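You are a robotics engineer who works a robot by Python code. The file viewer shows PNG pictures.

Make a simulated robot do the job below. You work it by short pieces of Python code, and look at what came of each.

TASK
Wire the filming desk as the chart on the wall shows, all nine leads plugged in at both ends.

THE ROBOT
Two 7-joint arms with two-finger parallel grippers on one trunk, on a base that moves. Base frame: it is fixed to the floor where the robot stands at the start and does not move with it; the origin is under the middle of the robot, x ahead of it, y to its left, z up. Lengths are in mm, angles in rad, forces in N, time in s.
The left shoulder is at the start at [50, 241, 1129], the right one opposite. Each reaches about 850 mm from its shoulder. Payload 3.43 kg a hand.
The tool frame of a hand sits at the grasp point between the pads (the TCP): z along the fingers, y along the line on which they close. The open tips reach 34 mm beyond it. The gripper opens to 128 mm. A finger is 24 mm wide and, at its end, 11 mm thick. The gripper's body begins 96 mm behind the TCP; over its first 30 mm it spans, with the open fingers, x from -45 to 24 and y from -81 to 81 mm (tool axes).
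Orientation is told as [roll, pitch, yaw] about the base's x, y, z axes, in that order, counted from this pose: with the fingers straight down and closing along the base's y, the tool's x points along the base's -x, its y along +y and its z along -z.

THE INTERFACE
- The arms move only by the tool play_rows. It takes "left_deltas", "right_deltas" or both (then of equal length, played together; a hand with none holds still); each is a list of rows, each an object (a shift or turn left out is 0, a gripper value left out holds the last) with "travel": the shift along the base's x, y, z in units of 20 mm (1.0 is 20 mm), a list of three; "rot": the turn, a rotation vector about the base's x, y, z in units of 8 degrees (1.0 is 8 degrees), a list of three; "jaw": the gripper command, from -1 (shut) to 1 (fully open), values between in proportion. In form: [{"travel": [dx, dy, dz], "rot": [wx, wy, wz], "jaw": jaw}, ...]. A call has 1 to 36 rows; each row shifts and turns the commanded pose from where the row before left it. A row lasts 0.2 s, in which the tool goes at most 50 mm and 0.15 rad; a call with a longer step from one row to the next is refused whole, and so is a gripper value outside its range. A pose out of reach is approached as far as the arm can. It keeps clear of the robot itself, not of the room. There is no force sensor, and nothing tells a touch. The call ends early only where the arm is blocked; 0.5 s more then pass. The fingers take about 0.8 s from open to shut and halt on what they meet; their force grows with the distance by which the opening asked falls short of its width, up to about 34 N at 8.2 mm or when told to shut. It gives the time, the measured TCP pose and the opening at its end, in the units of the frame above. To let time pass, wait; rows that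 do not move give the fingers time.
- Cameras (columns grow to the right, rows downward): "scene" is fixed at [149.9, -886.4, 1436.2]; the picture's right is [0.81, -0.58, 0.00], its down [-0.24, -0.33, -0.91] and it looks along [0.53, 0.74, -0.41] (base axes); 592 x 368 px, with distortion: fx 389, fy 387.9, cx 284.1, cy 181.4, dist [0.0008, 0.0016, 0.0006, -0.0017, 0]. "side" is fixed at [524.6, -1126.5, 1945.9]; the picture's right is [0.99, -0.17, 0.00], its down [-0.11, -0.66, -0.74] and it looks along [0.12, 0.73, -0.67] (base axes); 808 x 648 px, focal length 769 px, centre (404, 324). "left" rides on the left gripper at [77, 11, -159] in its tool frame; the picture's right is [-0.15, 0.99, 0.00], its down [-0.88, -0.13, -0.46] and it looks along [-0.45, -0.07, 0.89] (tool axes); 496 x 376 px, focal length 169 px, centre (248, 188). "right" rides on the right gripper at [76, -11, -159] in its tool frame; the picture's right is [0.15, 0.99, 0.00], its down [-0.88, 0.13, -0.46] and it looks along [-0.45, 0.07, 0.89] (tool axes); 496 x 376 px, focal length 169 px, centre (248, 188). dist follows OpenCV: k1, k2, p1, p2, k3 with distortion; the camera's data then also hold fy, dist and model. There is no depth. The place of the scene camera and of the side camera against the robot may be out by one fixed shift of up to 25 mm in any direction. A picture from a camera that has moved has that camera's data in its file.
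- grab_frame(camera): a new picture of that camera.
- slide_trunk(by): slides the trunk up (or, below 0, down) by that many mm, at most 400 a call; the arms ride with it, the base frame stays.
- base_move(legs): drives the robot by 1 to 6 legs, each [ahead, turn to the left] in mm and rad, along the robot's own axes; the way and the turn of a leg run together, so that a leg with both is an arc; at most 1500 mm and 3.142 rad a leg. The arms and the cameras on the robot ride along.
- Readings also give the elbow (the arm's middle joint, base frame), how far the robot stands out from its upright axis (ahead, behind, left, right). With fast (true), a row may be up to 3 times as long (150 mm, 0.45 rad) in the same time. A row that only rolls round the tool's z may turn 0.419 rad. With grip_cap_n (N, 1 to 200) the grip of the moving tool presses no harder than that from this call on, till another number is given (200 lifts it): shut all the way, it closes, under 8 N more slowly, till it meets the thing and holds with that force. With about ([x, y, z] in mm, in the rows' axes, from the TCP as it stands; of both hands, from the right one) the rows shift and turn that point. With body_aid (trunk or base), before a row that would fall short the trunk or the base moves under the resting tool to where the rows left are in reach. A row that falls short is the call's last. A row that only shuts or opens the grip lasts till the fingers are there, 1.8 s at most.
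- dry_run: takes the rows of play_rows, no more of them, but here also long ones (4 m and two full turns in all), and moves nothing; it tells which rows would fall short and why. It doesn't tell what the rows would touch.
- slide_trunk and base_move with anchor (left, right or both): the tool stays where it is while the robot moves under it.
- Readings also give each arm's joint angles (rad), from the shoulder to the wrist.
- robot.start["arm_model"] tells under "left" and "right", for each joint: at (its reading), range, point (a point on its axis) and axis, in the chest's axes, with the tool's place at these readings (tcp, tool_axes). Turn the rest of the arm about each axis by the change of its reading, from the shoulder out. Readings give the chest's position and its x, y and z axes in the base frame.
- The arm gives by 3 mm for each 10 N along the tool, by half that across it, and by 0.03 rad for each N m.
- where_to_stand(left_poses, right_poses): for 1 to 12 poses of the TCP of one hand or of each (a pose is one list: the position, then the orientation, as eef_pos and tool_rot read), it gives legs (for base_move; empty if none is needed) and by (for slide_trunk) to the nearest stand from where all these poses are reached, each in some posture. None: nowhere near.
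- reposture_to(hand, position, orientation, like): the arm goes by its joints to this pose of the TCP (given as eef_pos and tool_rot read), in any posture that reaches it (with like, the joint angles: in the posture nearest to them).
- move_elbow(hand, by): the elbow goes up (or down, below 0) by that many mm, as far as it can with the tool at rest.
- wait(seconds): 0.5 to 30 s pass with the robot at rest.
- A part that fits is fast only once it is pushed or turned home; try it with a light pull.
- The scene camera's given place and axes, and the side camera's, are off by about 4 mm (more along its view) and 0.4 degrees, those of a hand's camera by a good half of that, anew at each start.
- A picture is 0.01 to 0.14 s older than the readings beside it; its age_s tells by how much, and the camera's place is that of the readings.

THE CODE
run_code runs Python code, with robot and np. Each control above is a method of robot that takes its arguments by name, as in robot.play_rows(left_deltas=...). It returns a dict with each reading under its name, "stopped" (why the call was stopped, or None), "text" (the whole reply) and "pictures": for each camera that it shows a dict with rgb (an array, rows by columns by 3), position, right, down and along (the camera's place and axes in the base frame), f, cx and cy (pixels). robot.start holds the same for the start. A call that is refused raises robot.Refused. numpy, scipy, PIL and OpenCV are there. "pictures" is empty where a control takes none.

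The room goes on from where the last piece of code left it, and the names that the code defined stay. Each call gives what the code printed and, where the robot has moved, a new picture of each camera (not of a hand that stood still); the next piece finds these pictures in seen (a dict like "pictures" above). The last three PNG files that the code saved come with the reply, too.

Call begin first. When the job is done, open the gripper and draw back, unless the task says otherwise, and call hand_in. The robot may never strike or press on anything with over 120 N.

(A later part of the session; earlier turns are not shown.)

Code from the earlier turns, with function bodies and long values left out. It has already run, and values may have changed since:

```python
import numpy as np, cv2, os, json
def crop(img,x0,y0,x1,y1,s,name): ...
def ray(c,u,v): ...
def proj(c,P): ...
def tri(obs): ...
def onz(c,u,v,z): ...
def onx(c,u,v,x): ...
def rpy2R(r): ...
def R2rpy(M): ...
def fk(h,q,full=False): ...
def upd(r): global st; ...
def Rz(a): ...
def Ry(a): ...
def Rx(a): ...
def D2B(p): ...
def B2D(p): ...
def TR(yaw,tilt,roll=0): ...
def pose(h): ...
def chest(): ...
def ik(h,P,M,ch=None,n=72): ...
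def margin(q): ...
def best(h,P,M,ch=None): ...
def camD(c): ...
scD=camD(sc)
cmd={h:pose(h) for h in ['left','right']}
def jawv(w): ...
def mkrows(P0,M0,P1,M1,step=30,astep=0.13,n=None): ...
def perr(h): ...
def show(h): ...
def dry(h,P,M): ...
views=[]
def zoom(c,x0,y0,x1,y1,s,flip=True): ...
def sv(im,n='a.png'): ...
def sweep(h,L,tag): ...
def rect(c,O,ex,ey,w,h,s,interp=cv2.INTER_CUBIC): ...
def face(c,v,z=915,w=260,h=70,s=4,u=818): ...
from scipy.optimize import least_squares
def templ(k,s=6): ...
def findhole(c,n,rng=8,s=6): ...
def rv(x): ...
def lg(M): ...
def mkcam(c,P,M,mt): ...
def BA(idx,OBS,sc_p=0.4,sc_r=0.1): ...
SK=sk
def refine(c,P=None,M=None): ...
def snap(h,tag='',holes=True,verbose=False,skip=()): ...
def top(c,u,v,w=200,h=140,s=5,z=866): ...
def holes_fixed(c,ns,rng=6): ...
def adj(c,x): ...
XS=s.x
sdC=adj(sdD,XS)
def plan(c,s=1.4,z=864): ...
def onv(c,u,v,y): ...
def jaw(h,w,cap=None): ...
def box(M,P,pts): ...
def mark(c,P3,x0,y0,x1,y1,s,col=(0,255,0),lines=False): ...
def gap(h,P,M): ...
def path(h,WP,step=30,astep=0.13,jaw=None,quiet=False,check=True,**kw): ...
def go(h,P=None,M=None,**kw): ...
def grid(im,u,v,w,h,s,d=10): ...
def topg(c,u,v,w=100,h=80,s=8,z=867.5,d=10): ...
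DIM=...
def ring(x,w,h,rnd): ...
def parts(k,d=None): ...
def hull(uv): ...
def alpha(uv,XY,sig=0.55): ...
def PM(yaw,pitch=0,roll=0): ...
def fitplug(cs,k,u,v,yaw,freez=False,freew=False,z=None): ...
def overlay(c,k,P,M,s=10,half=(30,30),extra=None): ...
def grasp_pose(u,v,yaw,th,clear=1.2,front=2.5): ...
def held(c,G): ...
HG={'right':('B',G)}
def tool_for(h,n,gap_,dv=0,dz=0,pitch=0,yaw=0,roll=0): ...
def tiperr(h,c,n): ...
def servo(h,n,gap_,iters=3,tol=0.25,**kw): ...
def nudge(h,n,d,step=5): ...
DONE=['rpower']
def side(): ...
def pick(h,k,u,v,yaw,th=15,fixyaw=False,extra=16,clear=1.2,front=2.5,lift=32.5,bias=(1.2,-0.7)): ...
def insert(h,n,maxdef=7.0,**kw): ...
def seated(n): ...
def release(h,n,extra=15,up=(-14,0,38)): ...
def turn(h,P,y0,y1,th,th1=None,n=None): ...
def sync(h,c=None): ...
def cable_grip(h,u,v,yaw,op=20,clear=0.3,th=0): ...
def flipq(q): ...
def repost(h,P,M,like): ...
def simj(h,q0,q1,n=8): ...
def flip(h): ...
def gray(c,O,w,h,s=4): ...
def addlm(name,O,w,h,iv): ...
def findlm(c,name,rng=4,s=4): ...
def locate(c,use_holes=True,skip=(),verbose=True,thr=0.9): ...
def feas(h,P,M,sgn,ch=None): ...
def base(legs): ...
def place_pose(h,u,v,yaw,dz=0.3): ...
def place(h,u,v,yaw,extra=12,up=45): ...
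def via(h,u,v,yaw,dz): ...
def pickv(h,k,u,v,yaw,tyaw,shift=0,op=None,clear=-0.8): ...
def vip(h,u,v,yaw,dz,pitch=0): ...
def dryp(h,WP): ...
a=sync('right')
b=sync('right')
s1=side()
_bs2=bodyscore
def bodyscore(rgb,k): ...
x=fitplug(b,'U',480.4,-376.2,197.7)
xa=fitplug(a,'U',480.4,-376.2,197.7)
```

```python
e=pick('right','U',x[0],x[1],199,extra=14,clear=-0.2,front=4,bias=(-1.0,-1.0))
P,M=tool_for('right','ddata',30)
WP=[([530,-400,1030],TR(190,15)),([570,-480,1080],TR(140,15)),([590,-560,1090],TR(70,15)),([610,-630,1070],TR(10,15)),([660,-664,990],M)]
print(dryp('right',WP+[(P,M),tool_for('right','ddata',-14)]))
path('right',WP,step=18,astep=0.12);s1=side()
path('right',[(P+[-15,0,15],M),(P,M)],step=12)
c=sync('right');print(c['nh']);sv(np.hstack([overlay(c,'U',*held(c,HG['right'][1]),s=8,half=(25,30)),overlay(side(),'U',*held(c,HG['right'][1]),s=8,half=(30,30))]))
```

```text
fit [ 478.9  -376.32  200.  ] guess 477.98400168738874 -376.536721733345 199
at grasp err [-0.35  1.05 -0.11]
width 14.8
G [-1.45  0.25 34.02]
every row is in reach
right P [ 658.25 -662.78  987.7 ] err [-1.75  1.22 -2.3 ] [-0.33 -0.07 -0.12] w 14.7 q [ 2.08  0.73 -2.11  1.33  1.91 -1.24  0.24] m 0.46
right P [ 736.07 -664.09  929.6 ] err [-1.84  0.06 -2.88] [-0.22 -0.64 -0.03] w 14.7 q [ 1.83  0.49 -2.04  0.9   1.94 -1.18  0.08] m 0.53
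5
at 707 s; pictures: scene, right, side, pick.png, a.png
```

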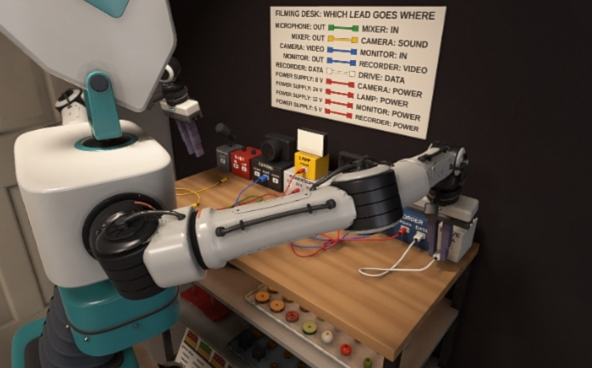

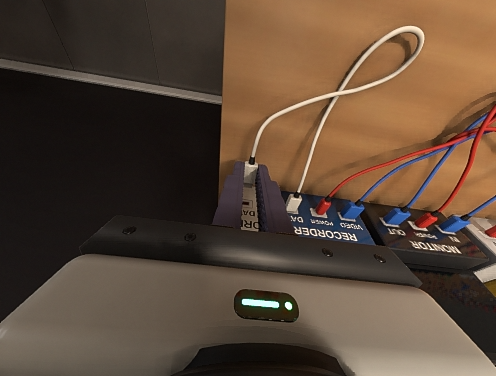

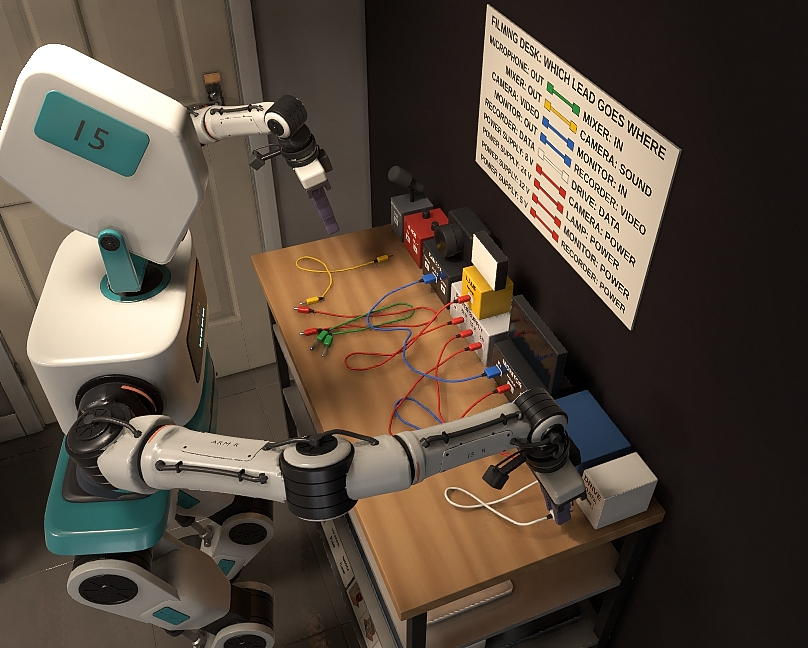

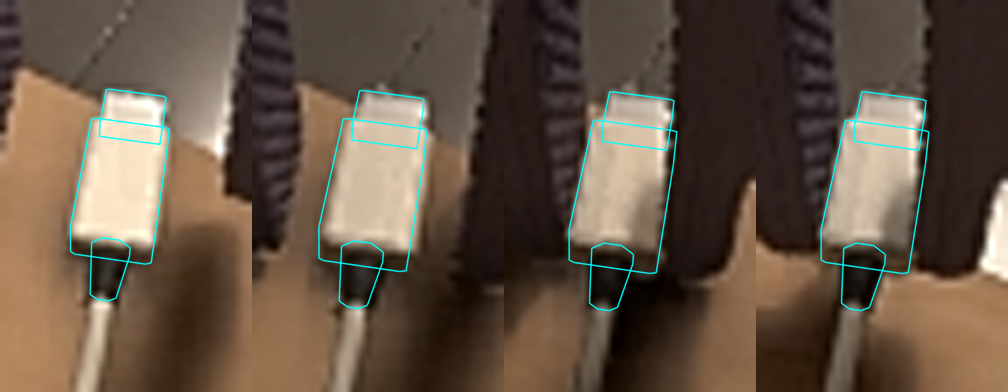

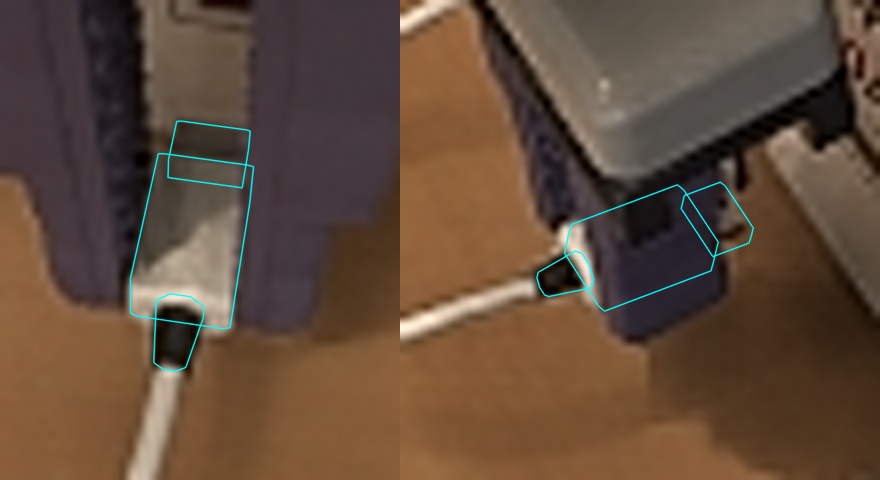

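```python
ok,c=insert('right','ddata',maxdef=8.5)
if ok:
    release('right','ddata',extra=14)
    go('right',[680,-660,1030],TR(0,15),quiet=True);go('right',[500,-640,1060],TR(0,20),quiet=True)
    go('left',[660,30,1020],TR(0,8),quiet=True,jaw=128);a=sync('left')
    sv(topg(a,620,10,w=400,h=320,s=2.8,d=20))
```

```text
start [-5.11 -0.42 -0.29] [ 0.02 -0.17  0.02] 7
pre [-4.47  0.34  0.03] base [ 0.75 -0.27 -0.19]
-1.2,0.8,-0.3|-0.5 0.8,-0.3,-0.1|-0.5 1.3,0.1,-0.1|0.9 2.8,-0.2,-2.1|1.0 3.2,-0.2,-2.2|2.5 4.7,0.1,-2.3|3.1 5.6,0.1,-2.2|4.0 5.5,0.1,-2.2|6.0 ypr [ 0.1  -1.41  0.17] w 14.7 HOME
pull [ 5.33 -0.19 -1.91] [ 1.11 -0.11 -0.12]
at 721 s; pictures: scene, right, left, side, seat.png, a.png
```

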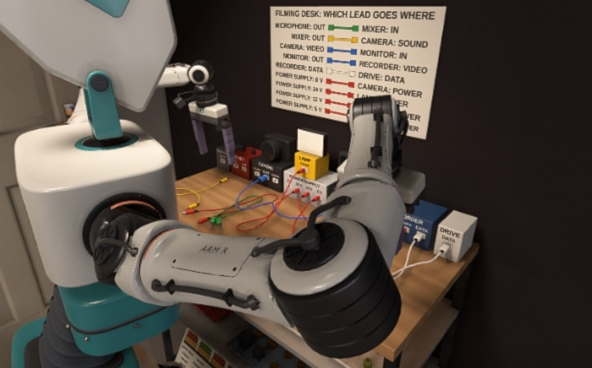

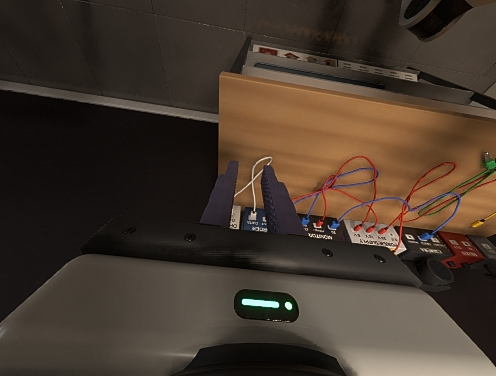

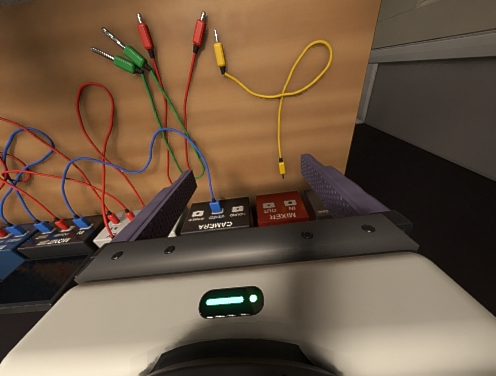

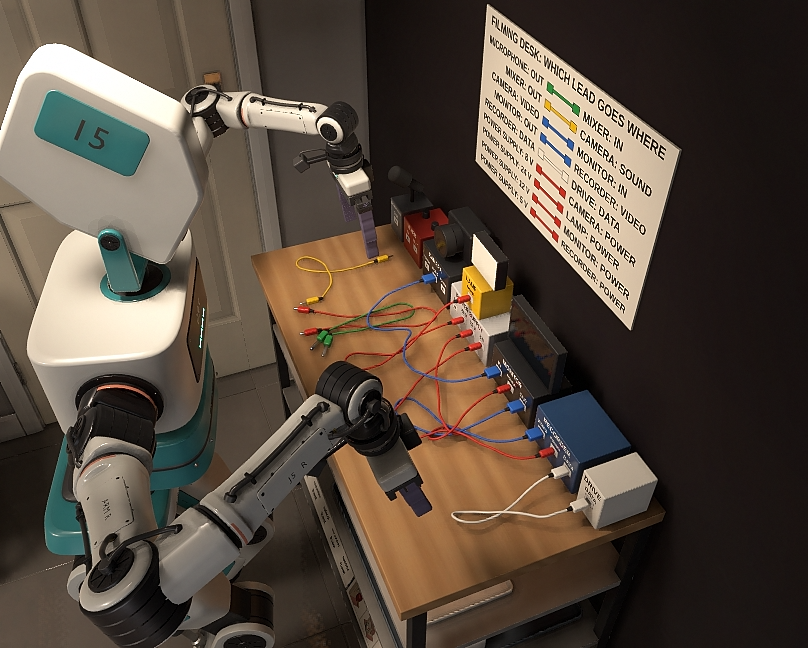

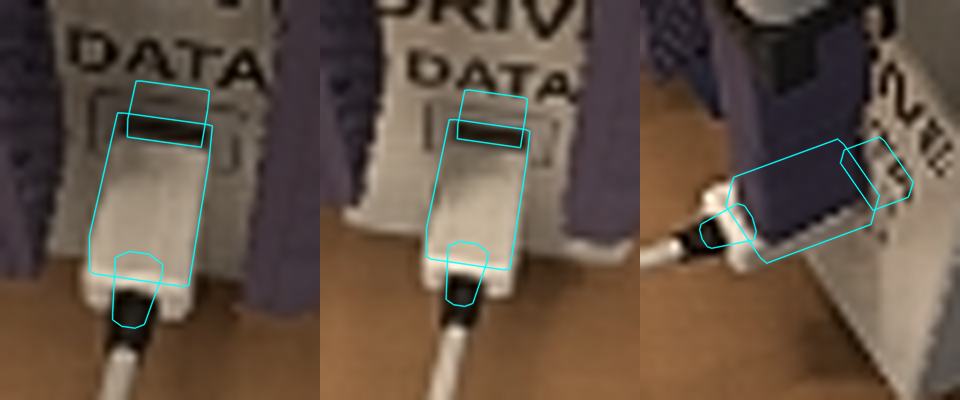

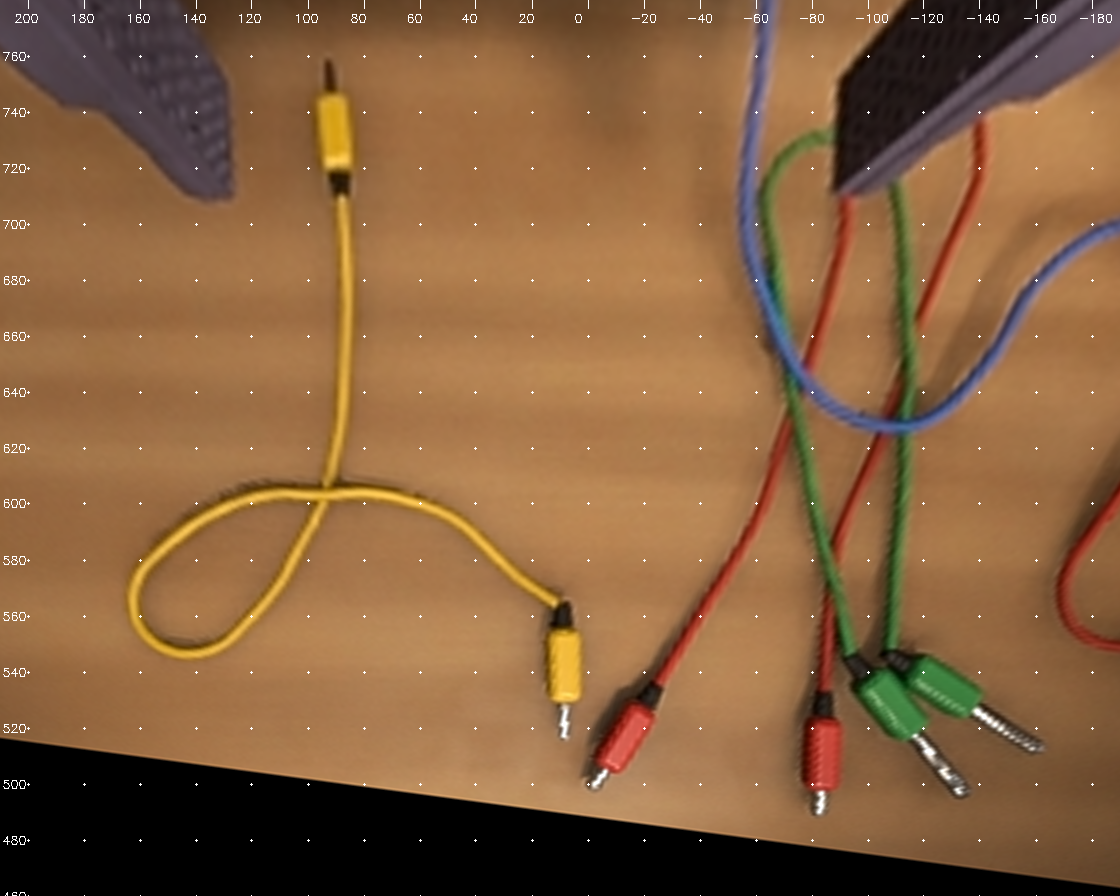

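```python
DONE.remove('ddata')
HG['right']=('U',(np.array([-3.0,0.25,31.]),TR(0,15).T))
P,M=tool_for('right','ddata',-4.3)
path('right',[([680,-664,1020],M),(P+[-12,0,40],M)],jaw=34,step=20,quiet=True);c=sync('right')
go('right',P+[-4,0,14],M,step=8,quiet=True);c=sync('right');go('right',P,M,step=5,quiet=True);c=snap('right',skip=('ddata',));print(tiperr('right',c,'ddata'))
o0=c['T'][0]-cmd['right'][0]
print(jaw('right',0));d=snap('right',skip=('ddata',));print(tiperr('right',d,'ddata'),d['T'][0]-cmd['right'][0]-o0)
sv(np.hstack([overlay(v,'U',*held(v,HG['right'][1]),s=8,half=(25,30)) for v in (c,d)]))
```

```text
(array([ 3.73, -0.41,  0.35]), array([-0.33,  0.11, -0.02]))
14.9
(array([ 3.77,  0.02, -0.18]), array([-0.32,  0.04,  0.06])) [ 0.07  0.39 -0.49]
at 727 s; pictures: scene, right, side, a.png
```

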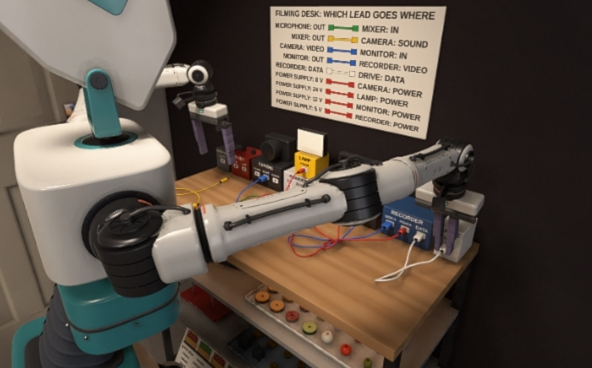

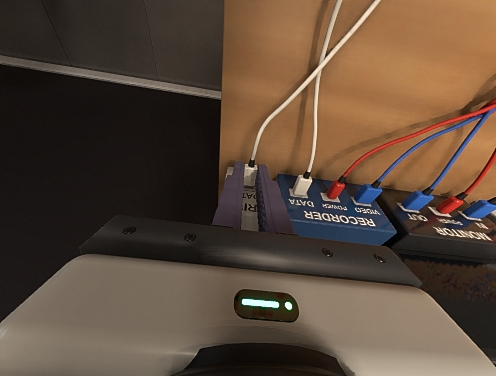

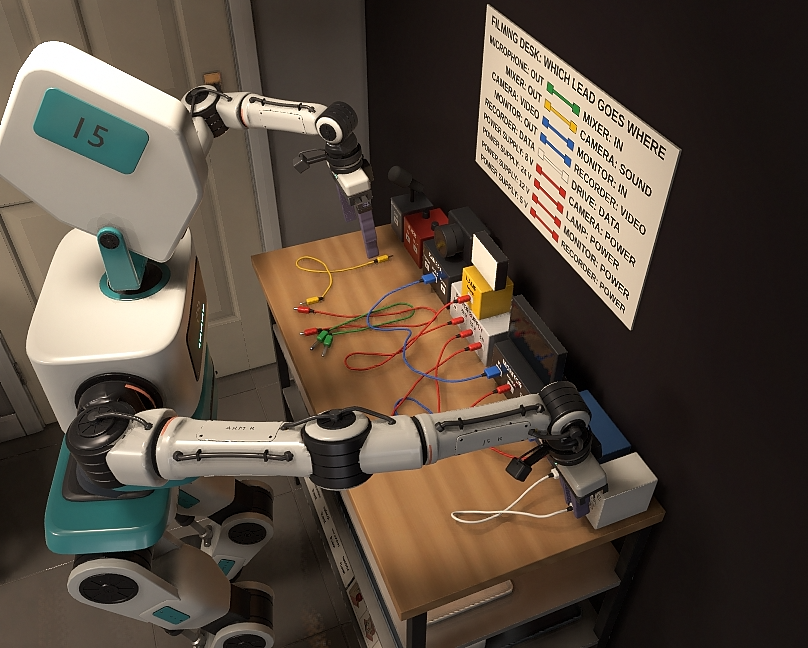

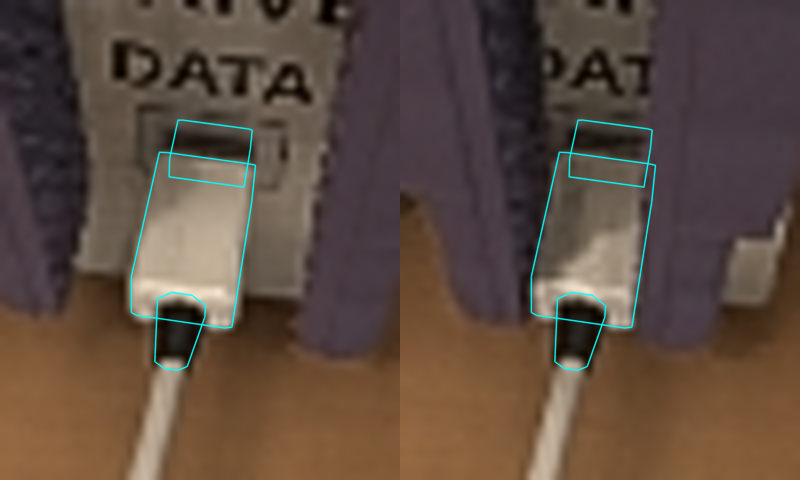

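```python
def pushhome(h,n,base_,maxdef=8.5,need=7.3):
    e=tiperr(h,snap(h,skip=(n,)),n)[0];log=[];home=False
    for i in range(14):
        go(h,cmd[h][0]+[1.5,0,0],quiet=True,check=False,step=5);c=snap(h,skip=(n,));e0=e;e,a=tiperr(h,c,n);df=c['T'][0]-cmd[h][0]-base_
        log.append('%.1f,%.1f,%.1f|%.1f'%(*e,-df[0]))
        if e[0]>need and e[0]-e0[0]<0.3 and -df[0]>4.5: home=True;break
        if -df[0]>maxdef: break
    print(' '.join(log),a,home)
    nudge(h,n,[df[0],0,0])
    if home: nudge(h,n,[-1.8,0,0]);nudge(h,n,[1.8,0,0])
    return home
go('right',cmd['right'][0]+[0,0.4,-0.5],quiet=True,check=False)
ok=pushhome('right','ddata',o0)
if ok: release('right','ddata',extra=16)
```

```text
3.9,0.0,-0.2|1.3 3.9,0.0,-0.1|2.7 4.0,0.1,-0.3|4.0 6.3,0.1,-0.3|3.2 7.1,-0.1,-0.1|4.0 8.0,-0.2,0.1|4.5 8.2,-0.0,-0.1|5.6 [-0.24 -0.67  0.11] True
d [-5.6  0.   0. ] tip [ 8.23 -0.05  0.11] ypr [-0.22  0.16 -0.04] nh 7 T-cmd [-1.06 -0.3   0.52] w 14.9
d [-1.8  0.   0. ] tip [8.3  0.05 0.02] ypr [-0.19  0.41 -0.01] nh 7 T-cmd [ 0.69 -0.24  0.28] w 14.9
d [1.8 0.  0. ] tip [ 8.03 -0.18  0.27] ypr [-0.35  0.41 -0.06] nh 7 T-cmd [-1.38 -0.35  0.53] w 14.9
at 734 s; pictures: scene, right, side, seat.png
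```

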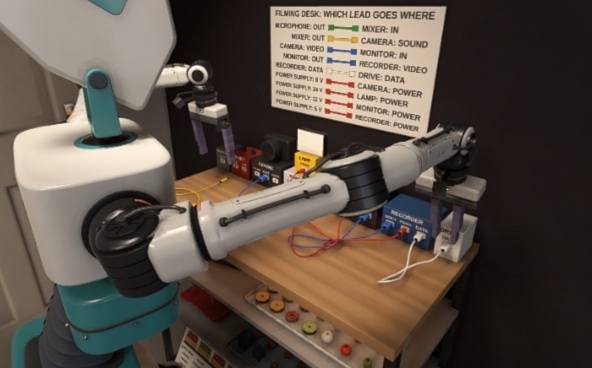

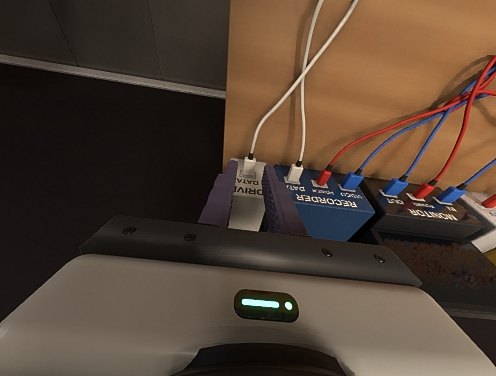

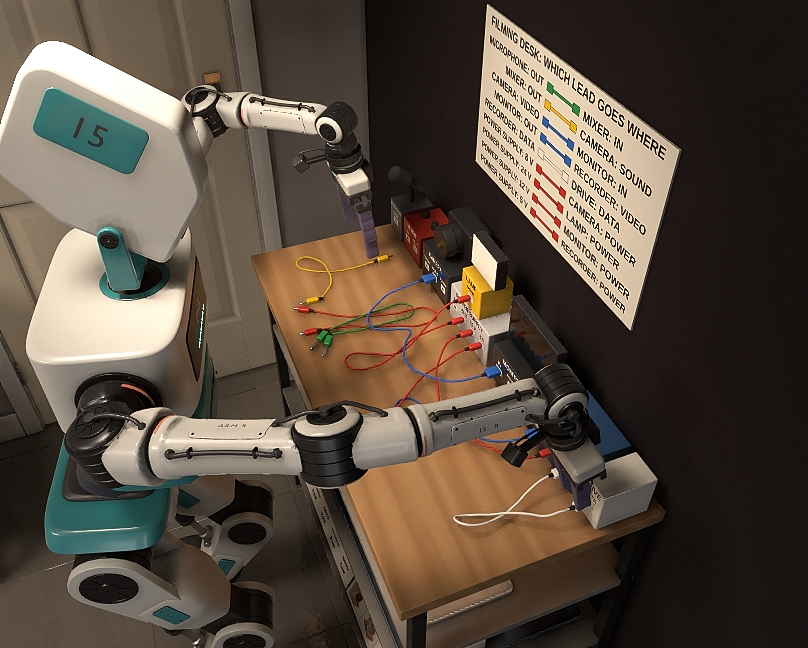

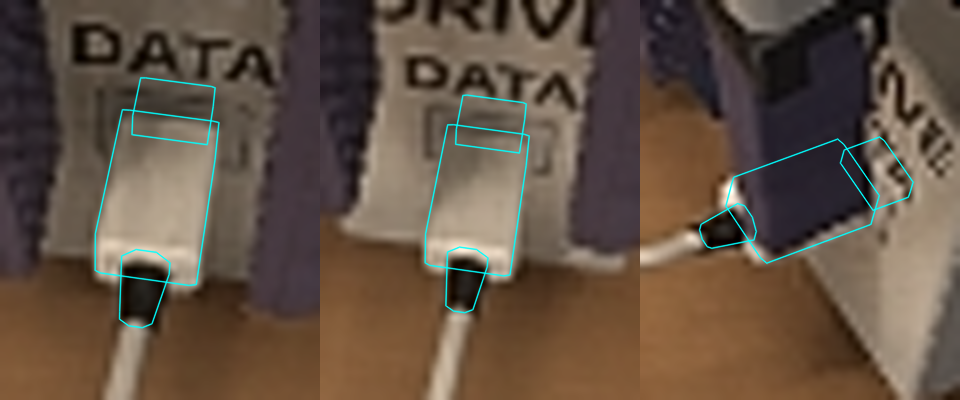

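```python
DONE.remove('ddata')
P,M=tool_for('right','ddata',-8.2)
c=sync('right');go('right',P+[-4,0,14],M,step=8,quiet=True);c=sync('right');go('right',P,M,step=5,quiet=True);c=snap('right',skip=('ddata',));print(tiperr('right',c,'ddata'))
o0=c['T'][0]-cmd['right'][0];print(jaw('right',0));d=snap('right',skip=('ddata',));o=d['T'][0]-cmd['right'][0]-o0;print(tiperr('right',d,'ddata'),o)
nudge('right','ddata',[0,o[1],o[2]])
for dd in [3,2,1.5,1.2]: c2,e=nudge('right','ddata',[dd,0,0])
df=c2['T'][0]-cmd['right'][0]-o0;c3,e=nudge('right','ddata',[df[0],0,0])
release('right','ddata',extra=16)
```

```text
(array([ 8.92, -0.74,  0.18]), array([-0.16, -0.13,  0.36]))
14.8
(array([ 8.17, -0.16,  0.38]), array([-0.11, -0.13,  0.19])) [-0.75  0.64  0.2 ]
d [0.   0.64 0.2 ] tip [ 8.21 -0.13  0.36] ypr [-0.15 -0.13  0.13] nh 5 T-cmd [ 0.07 -0.75  0.24] w 14.8
d [3. 0. 0.] tip [ 8.16 -0.16  0.29] ypr [-0.21 -0.57  0.16] nh 5 T-cmd [-2.75 -0.77  0.42] w 14.8
d [2. 0. 0.] tip [ 8.12 -0.21  0.31] ypr [-0.2  -0.93  0.17] nh 5 T-cmd [-4.6  -0.82  0.64] w 14.8
d [1.5 0.  0. ] tip [ 8.12 -0.24  0.37] ypr [-0.25 -0.97  0.07] nh 5 T-cmd [-6.09 -0.77  0.72] w 14.8
d [1.2 0.  0. ] tip [ 8.17 -0.22  0.32] ypr [-0.25 -0.97  0.07] nh 5 T-cmd [-7.23 -0.75  0.68] w 14.8
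d [-8.02  0.    0.  ] tip [8.48 0.01 0.11] ypr [-0.18  0.22 -0.04] nh 7 T-cmd [ 0.48 -0.5  -0.21] w 14.8
at 742 s; pictures: scene, side, seat.png
```

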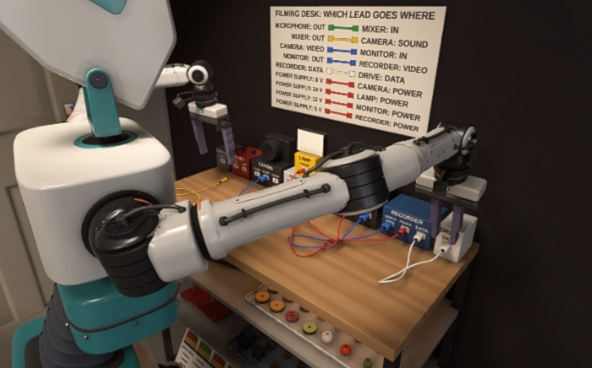

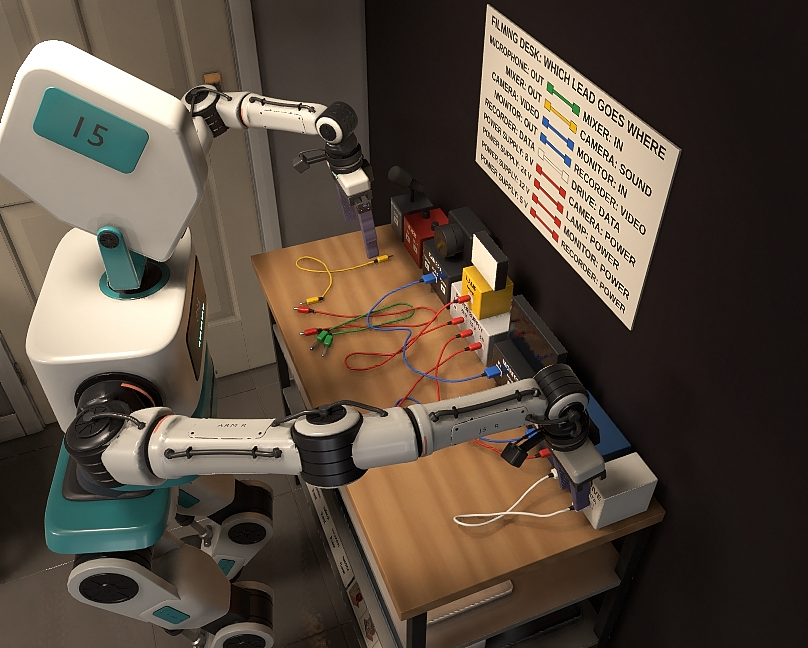

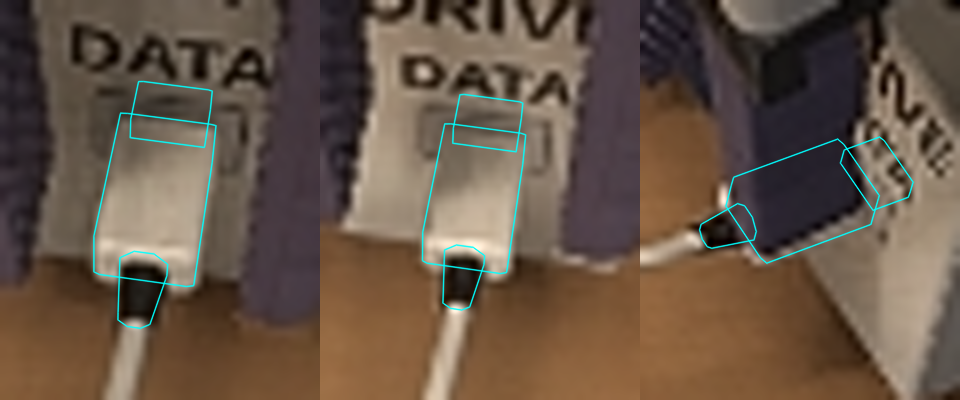

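```python
go('right',[680,-660,1030],TR(0,15),quiet=True);go('right',[500,-640,1060],TR(0,20),quiet=True)
def insert(h,n,maxdef=8.5,**kw):
    k,G=HG[h];TL=DIM[k][2]
    go(h,*tool_for(h,n,6,**kw),step=8,quiet=True);c=snap(h,skip=(n,));e,a=tiperr(h,c,n)
    dv,dz=kw.get('dv',0),kw.get('dz',0);offs=[c['T'][0]-cmd[h][0]];print('start',e,a,c['nh'])
    if np.abs(a-[kw.get('yaw',0),kw.get('pitch',0),kw.get('roll',0)]).max()>0.7:
        Pt,Mt=tool_for(h,n,6,**kw);go(h,cmd[h][0]+Pt-c['T'][0],Mt@c['T'][1].T@cmd[h][1],quiet=True,check=False)
        c=snap(h,skip=(n,));e,a=tiperr(h,c,n);offs=[c['T'][0]-cmd[h][0]]
    def nd(d):
        go(h,cmd[h][0]+np.asarray(d,float),quiet=True,check=False,step=5);c=snap(h,skip=(n,));e,a=tiperr(h,c,n);return c,e,a,c['T'][0]-cmd[h][0]
    c,e,a,o=nd([-4-e[0],dv-e[1],dz-e[2]]);offs.append(o);base=np.mean(offs,0);print('pre',e,'base',base)
    d=np.r_[2.5,(dv-e[1]+(o-base)[1])*0.8,(dz-e[2]+(o-base)[2])*0.8];log=[];home=False
    for i in range(32):
        e0=e;c,e,a,o=nd(d);df=o-base;log.append('%.1f,%.1f,%.1f|%.1f'%(*e,-df[0]))
        if -df[0]>5.5 and e[0]-e0[0]<0.3 and e[0]>TL-2.4: home=True;break
        if -df[0]>maxdef or (e[0]<2.2 and -df[0]>4.2): break
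        if e[0]>TL+3.5: break
        d=np.r_[2.0 if (e[0]<3 or e[0]>TL-6 or -df[0]>3.5) else 3.5,0,0]
        if -df[0]>5: d[0]=1.4
        if e[0]>-0.5 and e[0]-e0[0]>0.4: d[1:]=np.clip(df[1:]*0.6,-1,1)
    print(' '.join(log),'ypr',a,'w',c['w'],'HOME' if home else 'NOT HOME')
    c,e1,a,o=nd([df[0],0,0])
    if home:
        c,e2,a,o=nd([-1.8,0,0]);print('pull',e2,(o-base));c,e2,a,o=nd([1.8,0,0])
    return home,c
DIM['j'][:2]=[10.3,10.3]
yR=fitplug(a,'j',733,91,4);yL=fitplug(a,'j',543,8,180);print(yR,yL)
go('left',[715,90,975],TR(3,15),jaw=40,quiet=True)
e=pick('left','j',yR[0],yR[1],4,clear=-0.3,bias=(1.4,-1.1))
P,M=tool_for('left','mixout',25)
path('left',[(P+[-5,0,5],M),(P,M)],step=12)
c=sync('left');print(c['nh']);sv(np.hstack([overlay(c,'j',*held(c,HG['left'][1]),s=8,half=(25,30)),overlay(side(),'j',*held(c,HG['left'][1]),s=8,half=(30,30))]))
```

```text
[730.38  89.82  10.87 867.15  10.3 ] [544.07   9.23 180.66 867.15  10.3 ]
fit [733.15  90.93   4.06] guess 730.384368858246 89.81995152613001 4
at grasp err [ 0.52  0.03 -0.11]
width 11.1
G [-1.99 -0.35 33.02]
left P [736.13  57.05 931.2 ] err [0.99 1.05 0.01] [ 0.06 -0.36 -0.18] w 11.1 q [ 2.02  1.24 -2.03  1.77  1.52 -1.32  0.77] m 0.53
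10
at 752 s; pictures: scene, right, left, side, pick.png, a.png
```

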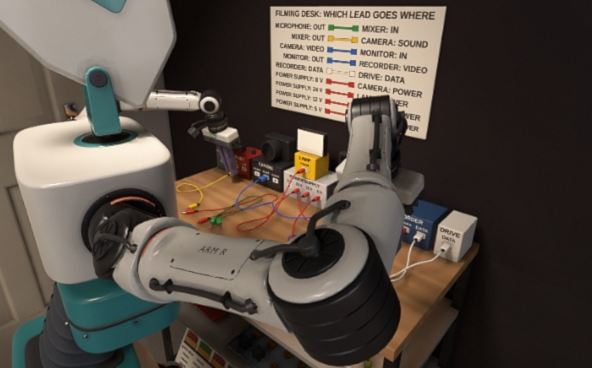

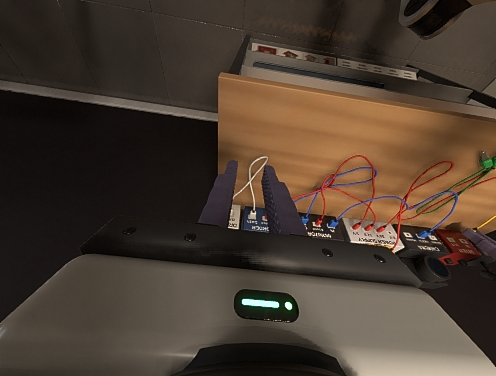

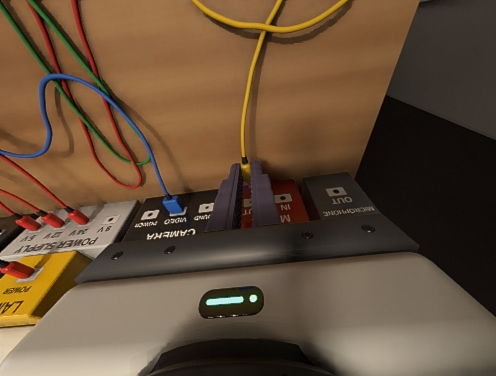

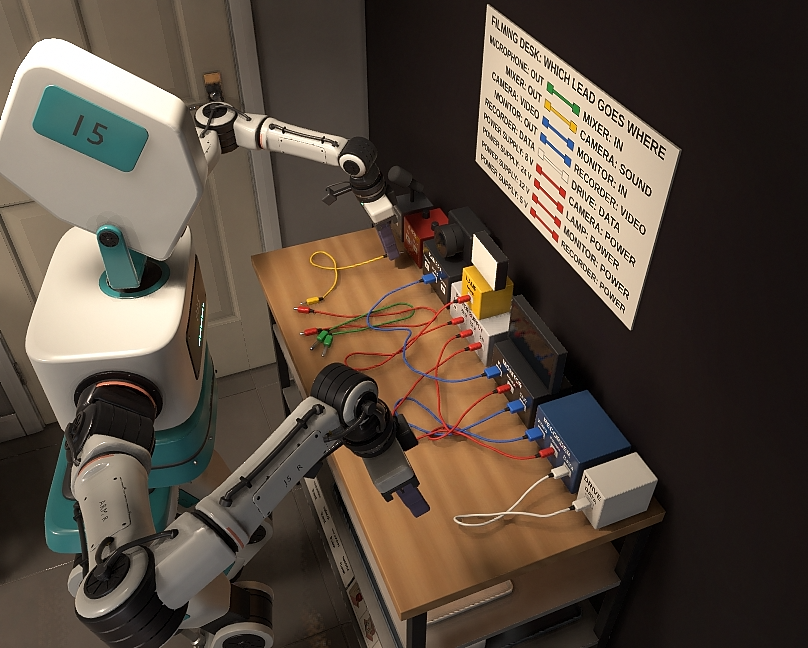

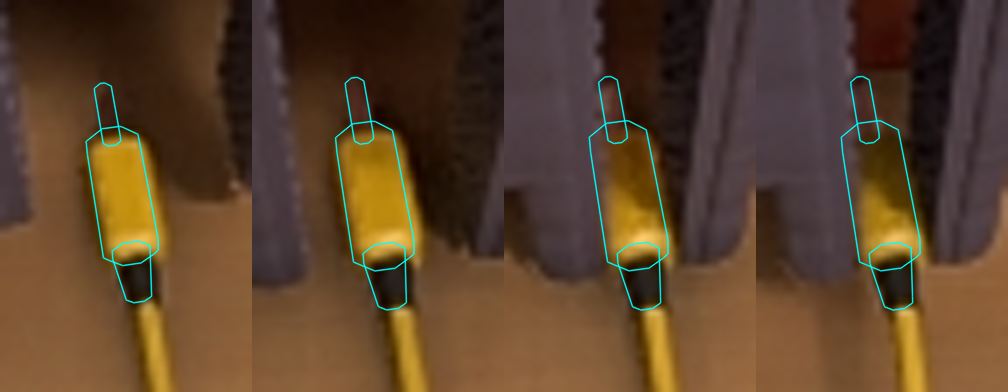

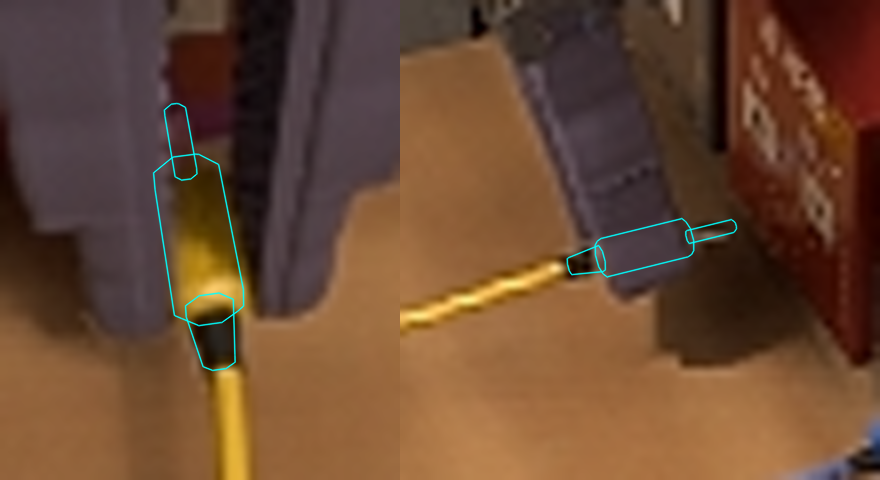

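```python
DIM['j'][:2]=[11,11]
ok,c=insert('left','mixout')
if ok: release('left','mixout')
```

```text
start [-5.99 -0.23  0.18] [0.09 0.19 0.05] 15
pre [-4.24  0.25  0.1 ] base [-0.2  -0.28  0.12]
-1.3,-0.1,0.0|-0.4 0.6,0.2,0.1|-0.2 2.3,0.2,0.0|0.1 4.0,0.1,0.1|0.3 5.7,0.1,0.1|2.0 9.2,0.0,0.1|2.1 9.8,0.1,0.0|3.3 10.5,0.1,0.1|4.5 11.5,0.1,0.0|5.4 14.4,0.1,0.1|3.9 15.5,0.2,-0.1|4.6 15.5,0.2,-0.1|6.5 ypr [ 0.21 -1.24  0.03] w 11.1 HOME
pull [15.61  0.2   0.02] [ 1.17  0.13 -0.55]
at 763 s; pictures: scene, left, side, seat.png
```

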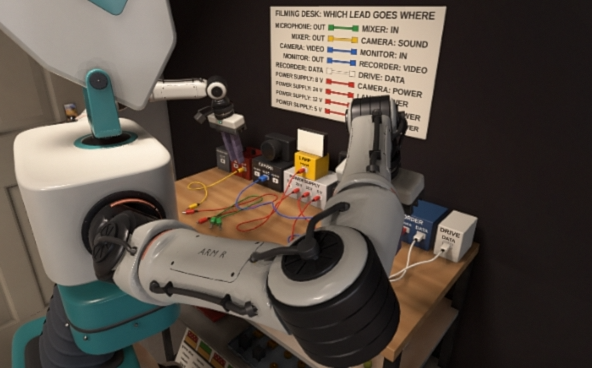

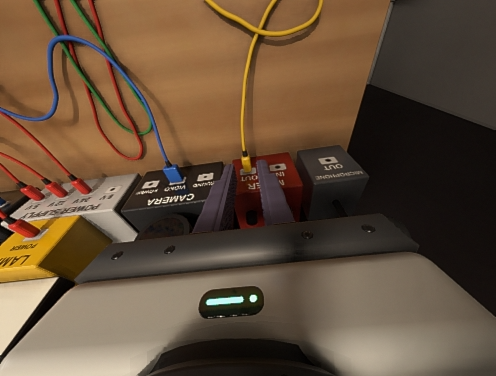

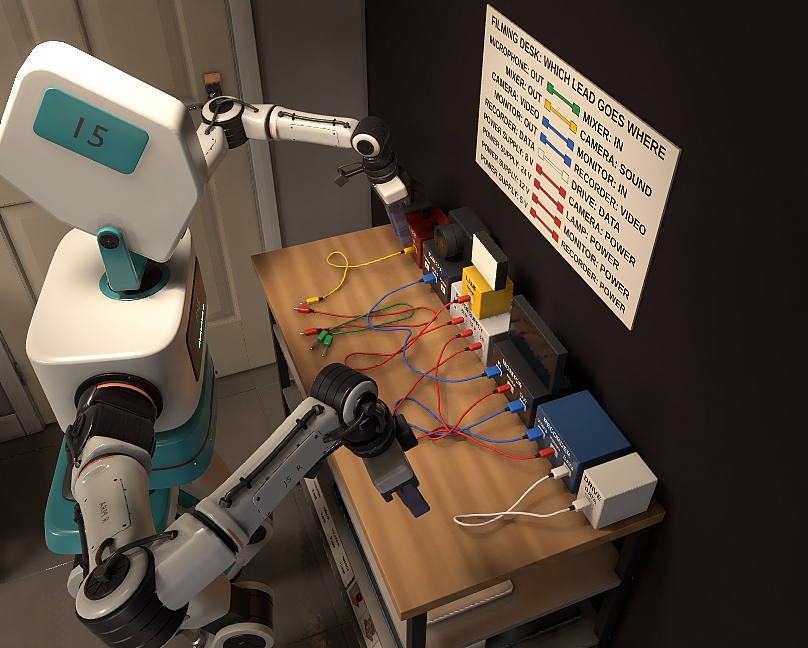

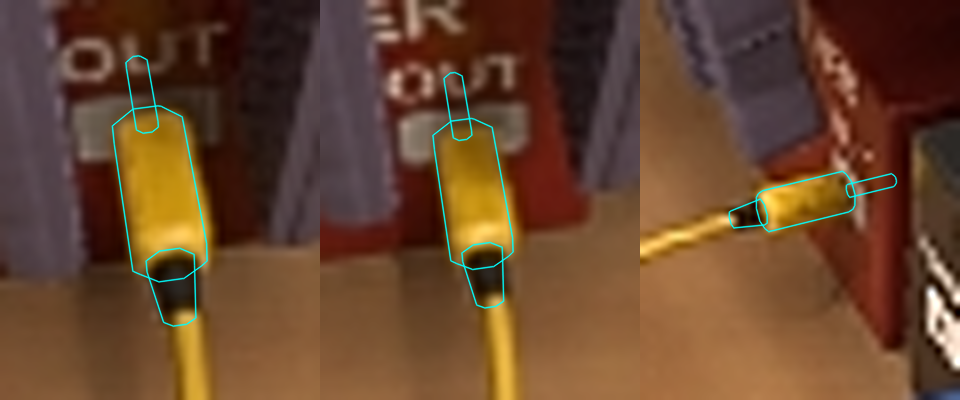

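```python
go('left',[690,50,1010],TR(0,15),quiet=True,jaw=128);go('left',[630,0,1000],TR(0,5),quiet=True);a=sync('left')
sv(topg(a,560,-40,w=280,h=180,s=4,d=20))
```

```text
at 765 s; pictures: scene, left, side, a.png
```

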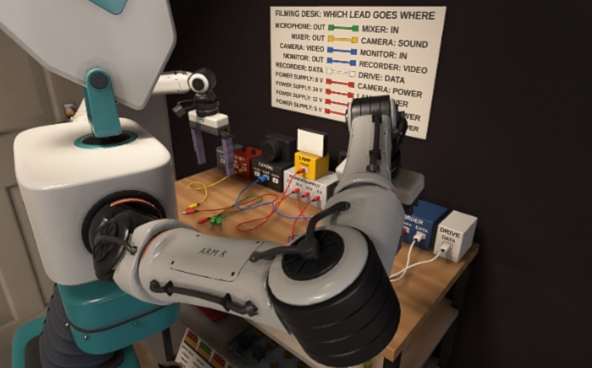

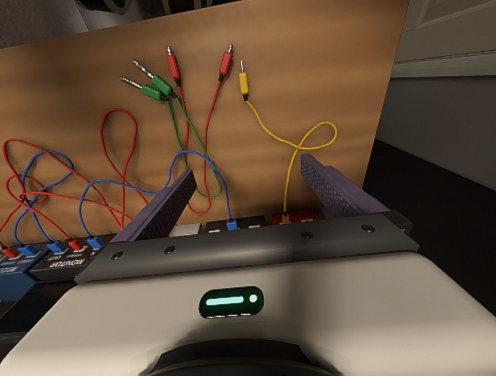

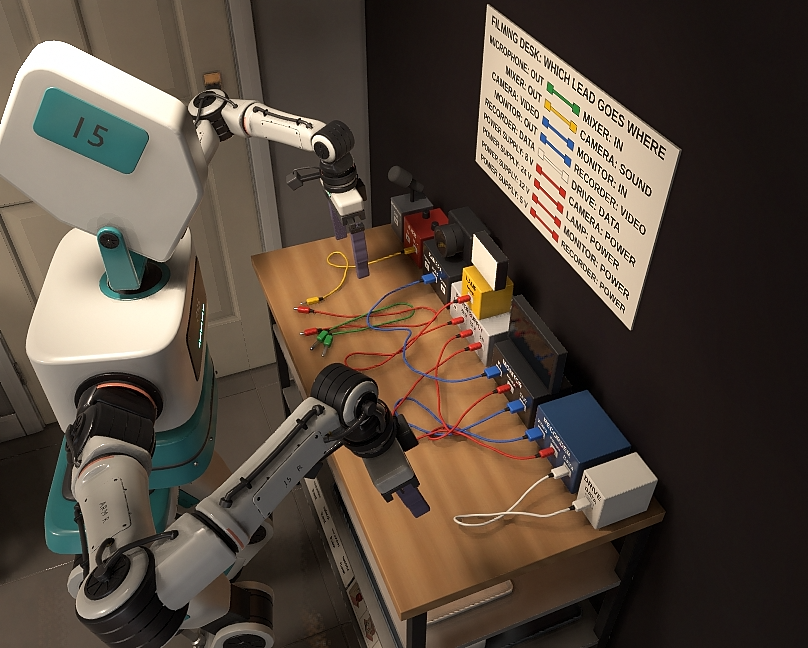

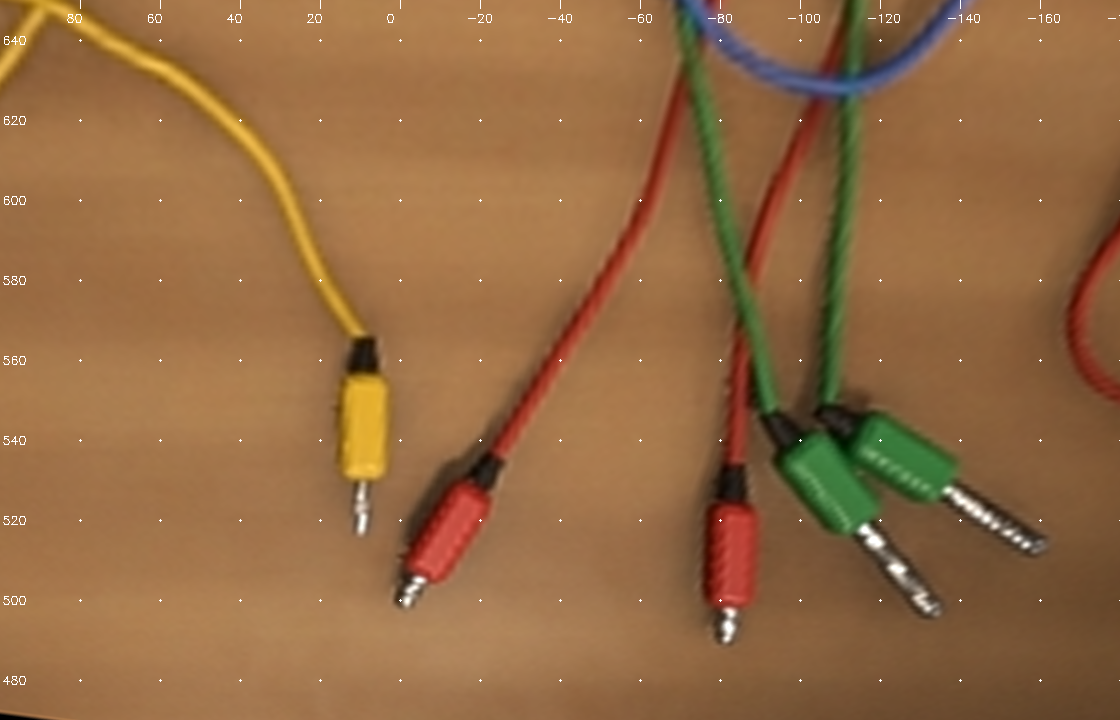

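```python
x=fitplug(a,'j',543.5,9,179);print(x)
path('left',turn('left',[555,9,965],0,-181,5,15),jaw=40,quiet=True)
e=pick('left','j',x[0],x[1],-181,extra=10,clear=-0.3,bias=(0.4,-1.1))
P,M=tool_for('left','csound',25)
go('left',[565,12,985],None,step=15,quiet=True)
path('left',turn('left',[680,5,1000],-181,0,15)+[(P+[-8,0,25],M),(P,M)],step=20,astep=0.12)
c=sync('left');print(c['nh']);sv(np.hstack([overlay(c,'j',*held(c,HG['left'][1]),s=8,half=(25,30)),overlay(side(),'j',*held(c,HG['left'][1]),s=8,half=(30,30))]))
```

```text
[544.73   9.32 178.56 867.5   11.  ]
fit [ 546.94   10.75 -183.33] guess 544.7343954457416 9.321787149554211 -181
at grasp err [ 0.74 -0.37 -1.57]
width 10.8
G [-3.02 -0.35 31.42]
left P [735.26  -8.07 926.5 ] err [ 0.46  0.94 -2.85] [-0.    0.22  0.03] w 10.8 q [ 2.05  1.07 -2.09  1.78  1.56 -1.28  0.94] m 0.47
13
at 785 s; pictures: scene, left, side, pick.png, a.png
```

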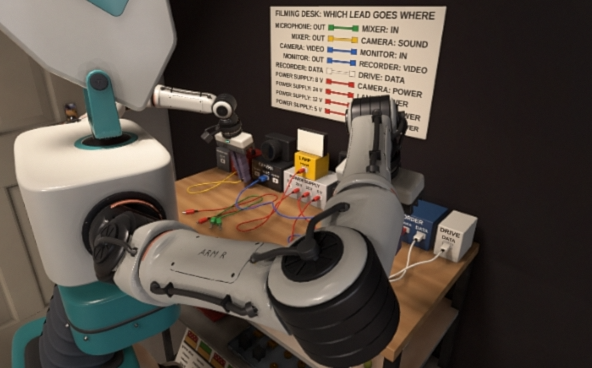

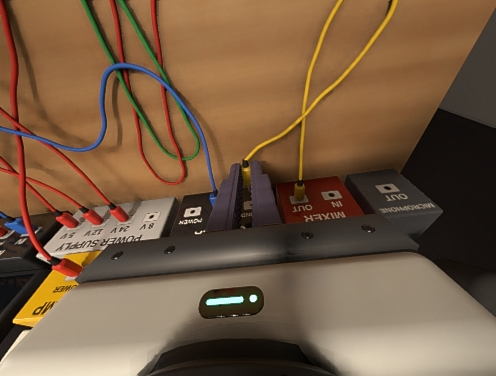

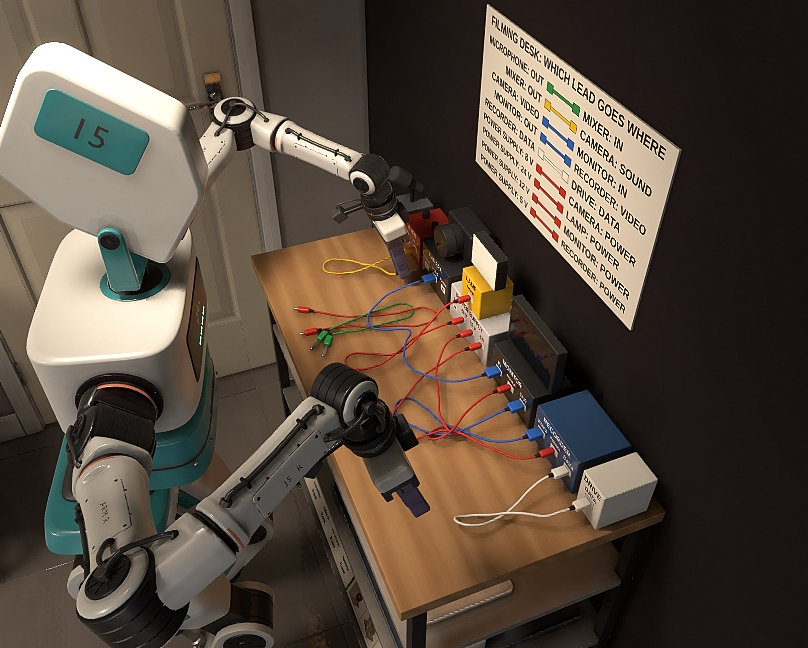

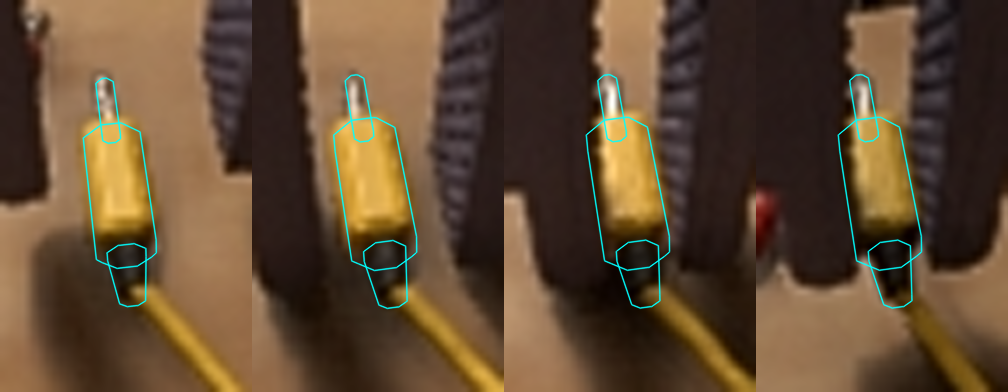

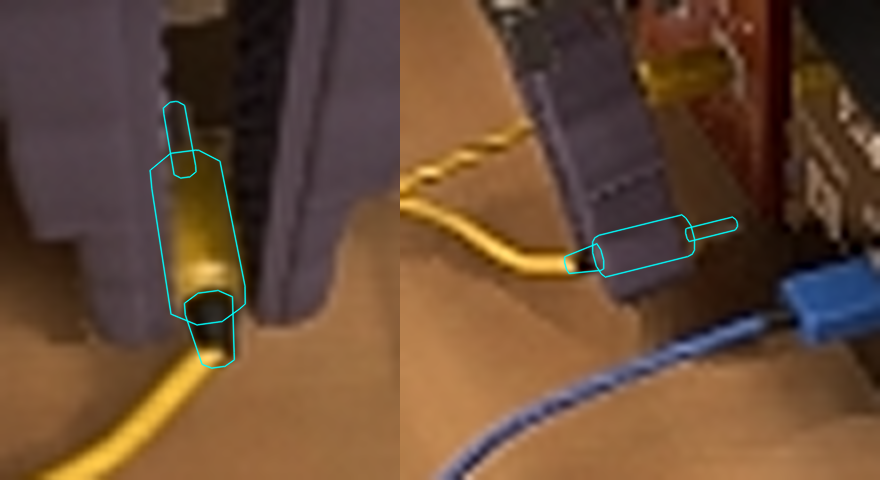

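```python
lv=[v for v in views if v.get('cam')=='left' and 'T' in v]
v28=views[28] if views[28].get('cam')=='left' else None
print([(v['i'],v['cam']) for v in views[28:33] if 'i' in v],v28['T'][0])
def faceg(c,u,v,z,w,h,s):
    im=np.clip((rect(c,[u,v,z],[0,-1,0],[0,0,-1],w,h,s)/255.)**0.5*300,0,255).astype(np.uint8)
    for vv in np.arange(np.ceil((v-w/2)/20)*20,v+w/2,20):
        for zz in np.arange(np.ceil((z-h/2)/20)*20,z+h/2,20): cv2.circle(im,(int((v+w/2-vv)*s),int((z+h/2-zz)*s)),1,(0,255,0),-1)
    return im
sv(np.vstack([np.hstack([faceg(c_,u,-52,995,100,100,3) for c_ in (v28,sdC,views[9],views[12])]) for u in (800,812)]),'a.png')
scC=adj(scD,least_squares(lambda x:np.r_[np.concatenate([proj(adj(scD,x),SK[k])-v for k,v in {'ddata':(447.6,245),'lamp':(304.4,169.5),'rdata':(420.8,235.1),'rpower':(404.8,229.2),'min':(339.6,204.4),'mic':(222.8,160.8),'mixout':(244.4,168.8),'cpower':(275.4,180.8),'5V':(319.2,196.8)}.items()])/0.3,(x[:3]-XS[:3])/5,x[3:]/0.4],np.zeros(6)).x)
print(tri([(sdC,240+622/4,160+57/4),(scC,200+100/5,110+87/5)]),tri([(sdC,240+805/4,160+328/4),(scC,200+338/5,110+203/5)]))
```

```text
[(28, 'left'), (29, 'right'), (30, 'right'), (31, 'right'), (32, 'right')] [ 635.97 -129.59  994.48]
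(array([ 795.6 ,  171.56, 1027.75]), [[-0.6, -0.7], [0.4, 0.3]]) (array([809.81, -51.19, 990.04]), [[-0.4, -0.6], [0.3, 0.3]])
at 785 s; pictures: a.png
```

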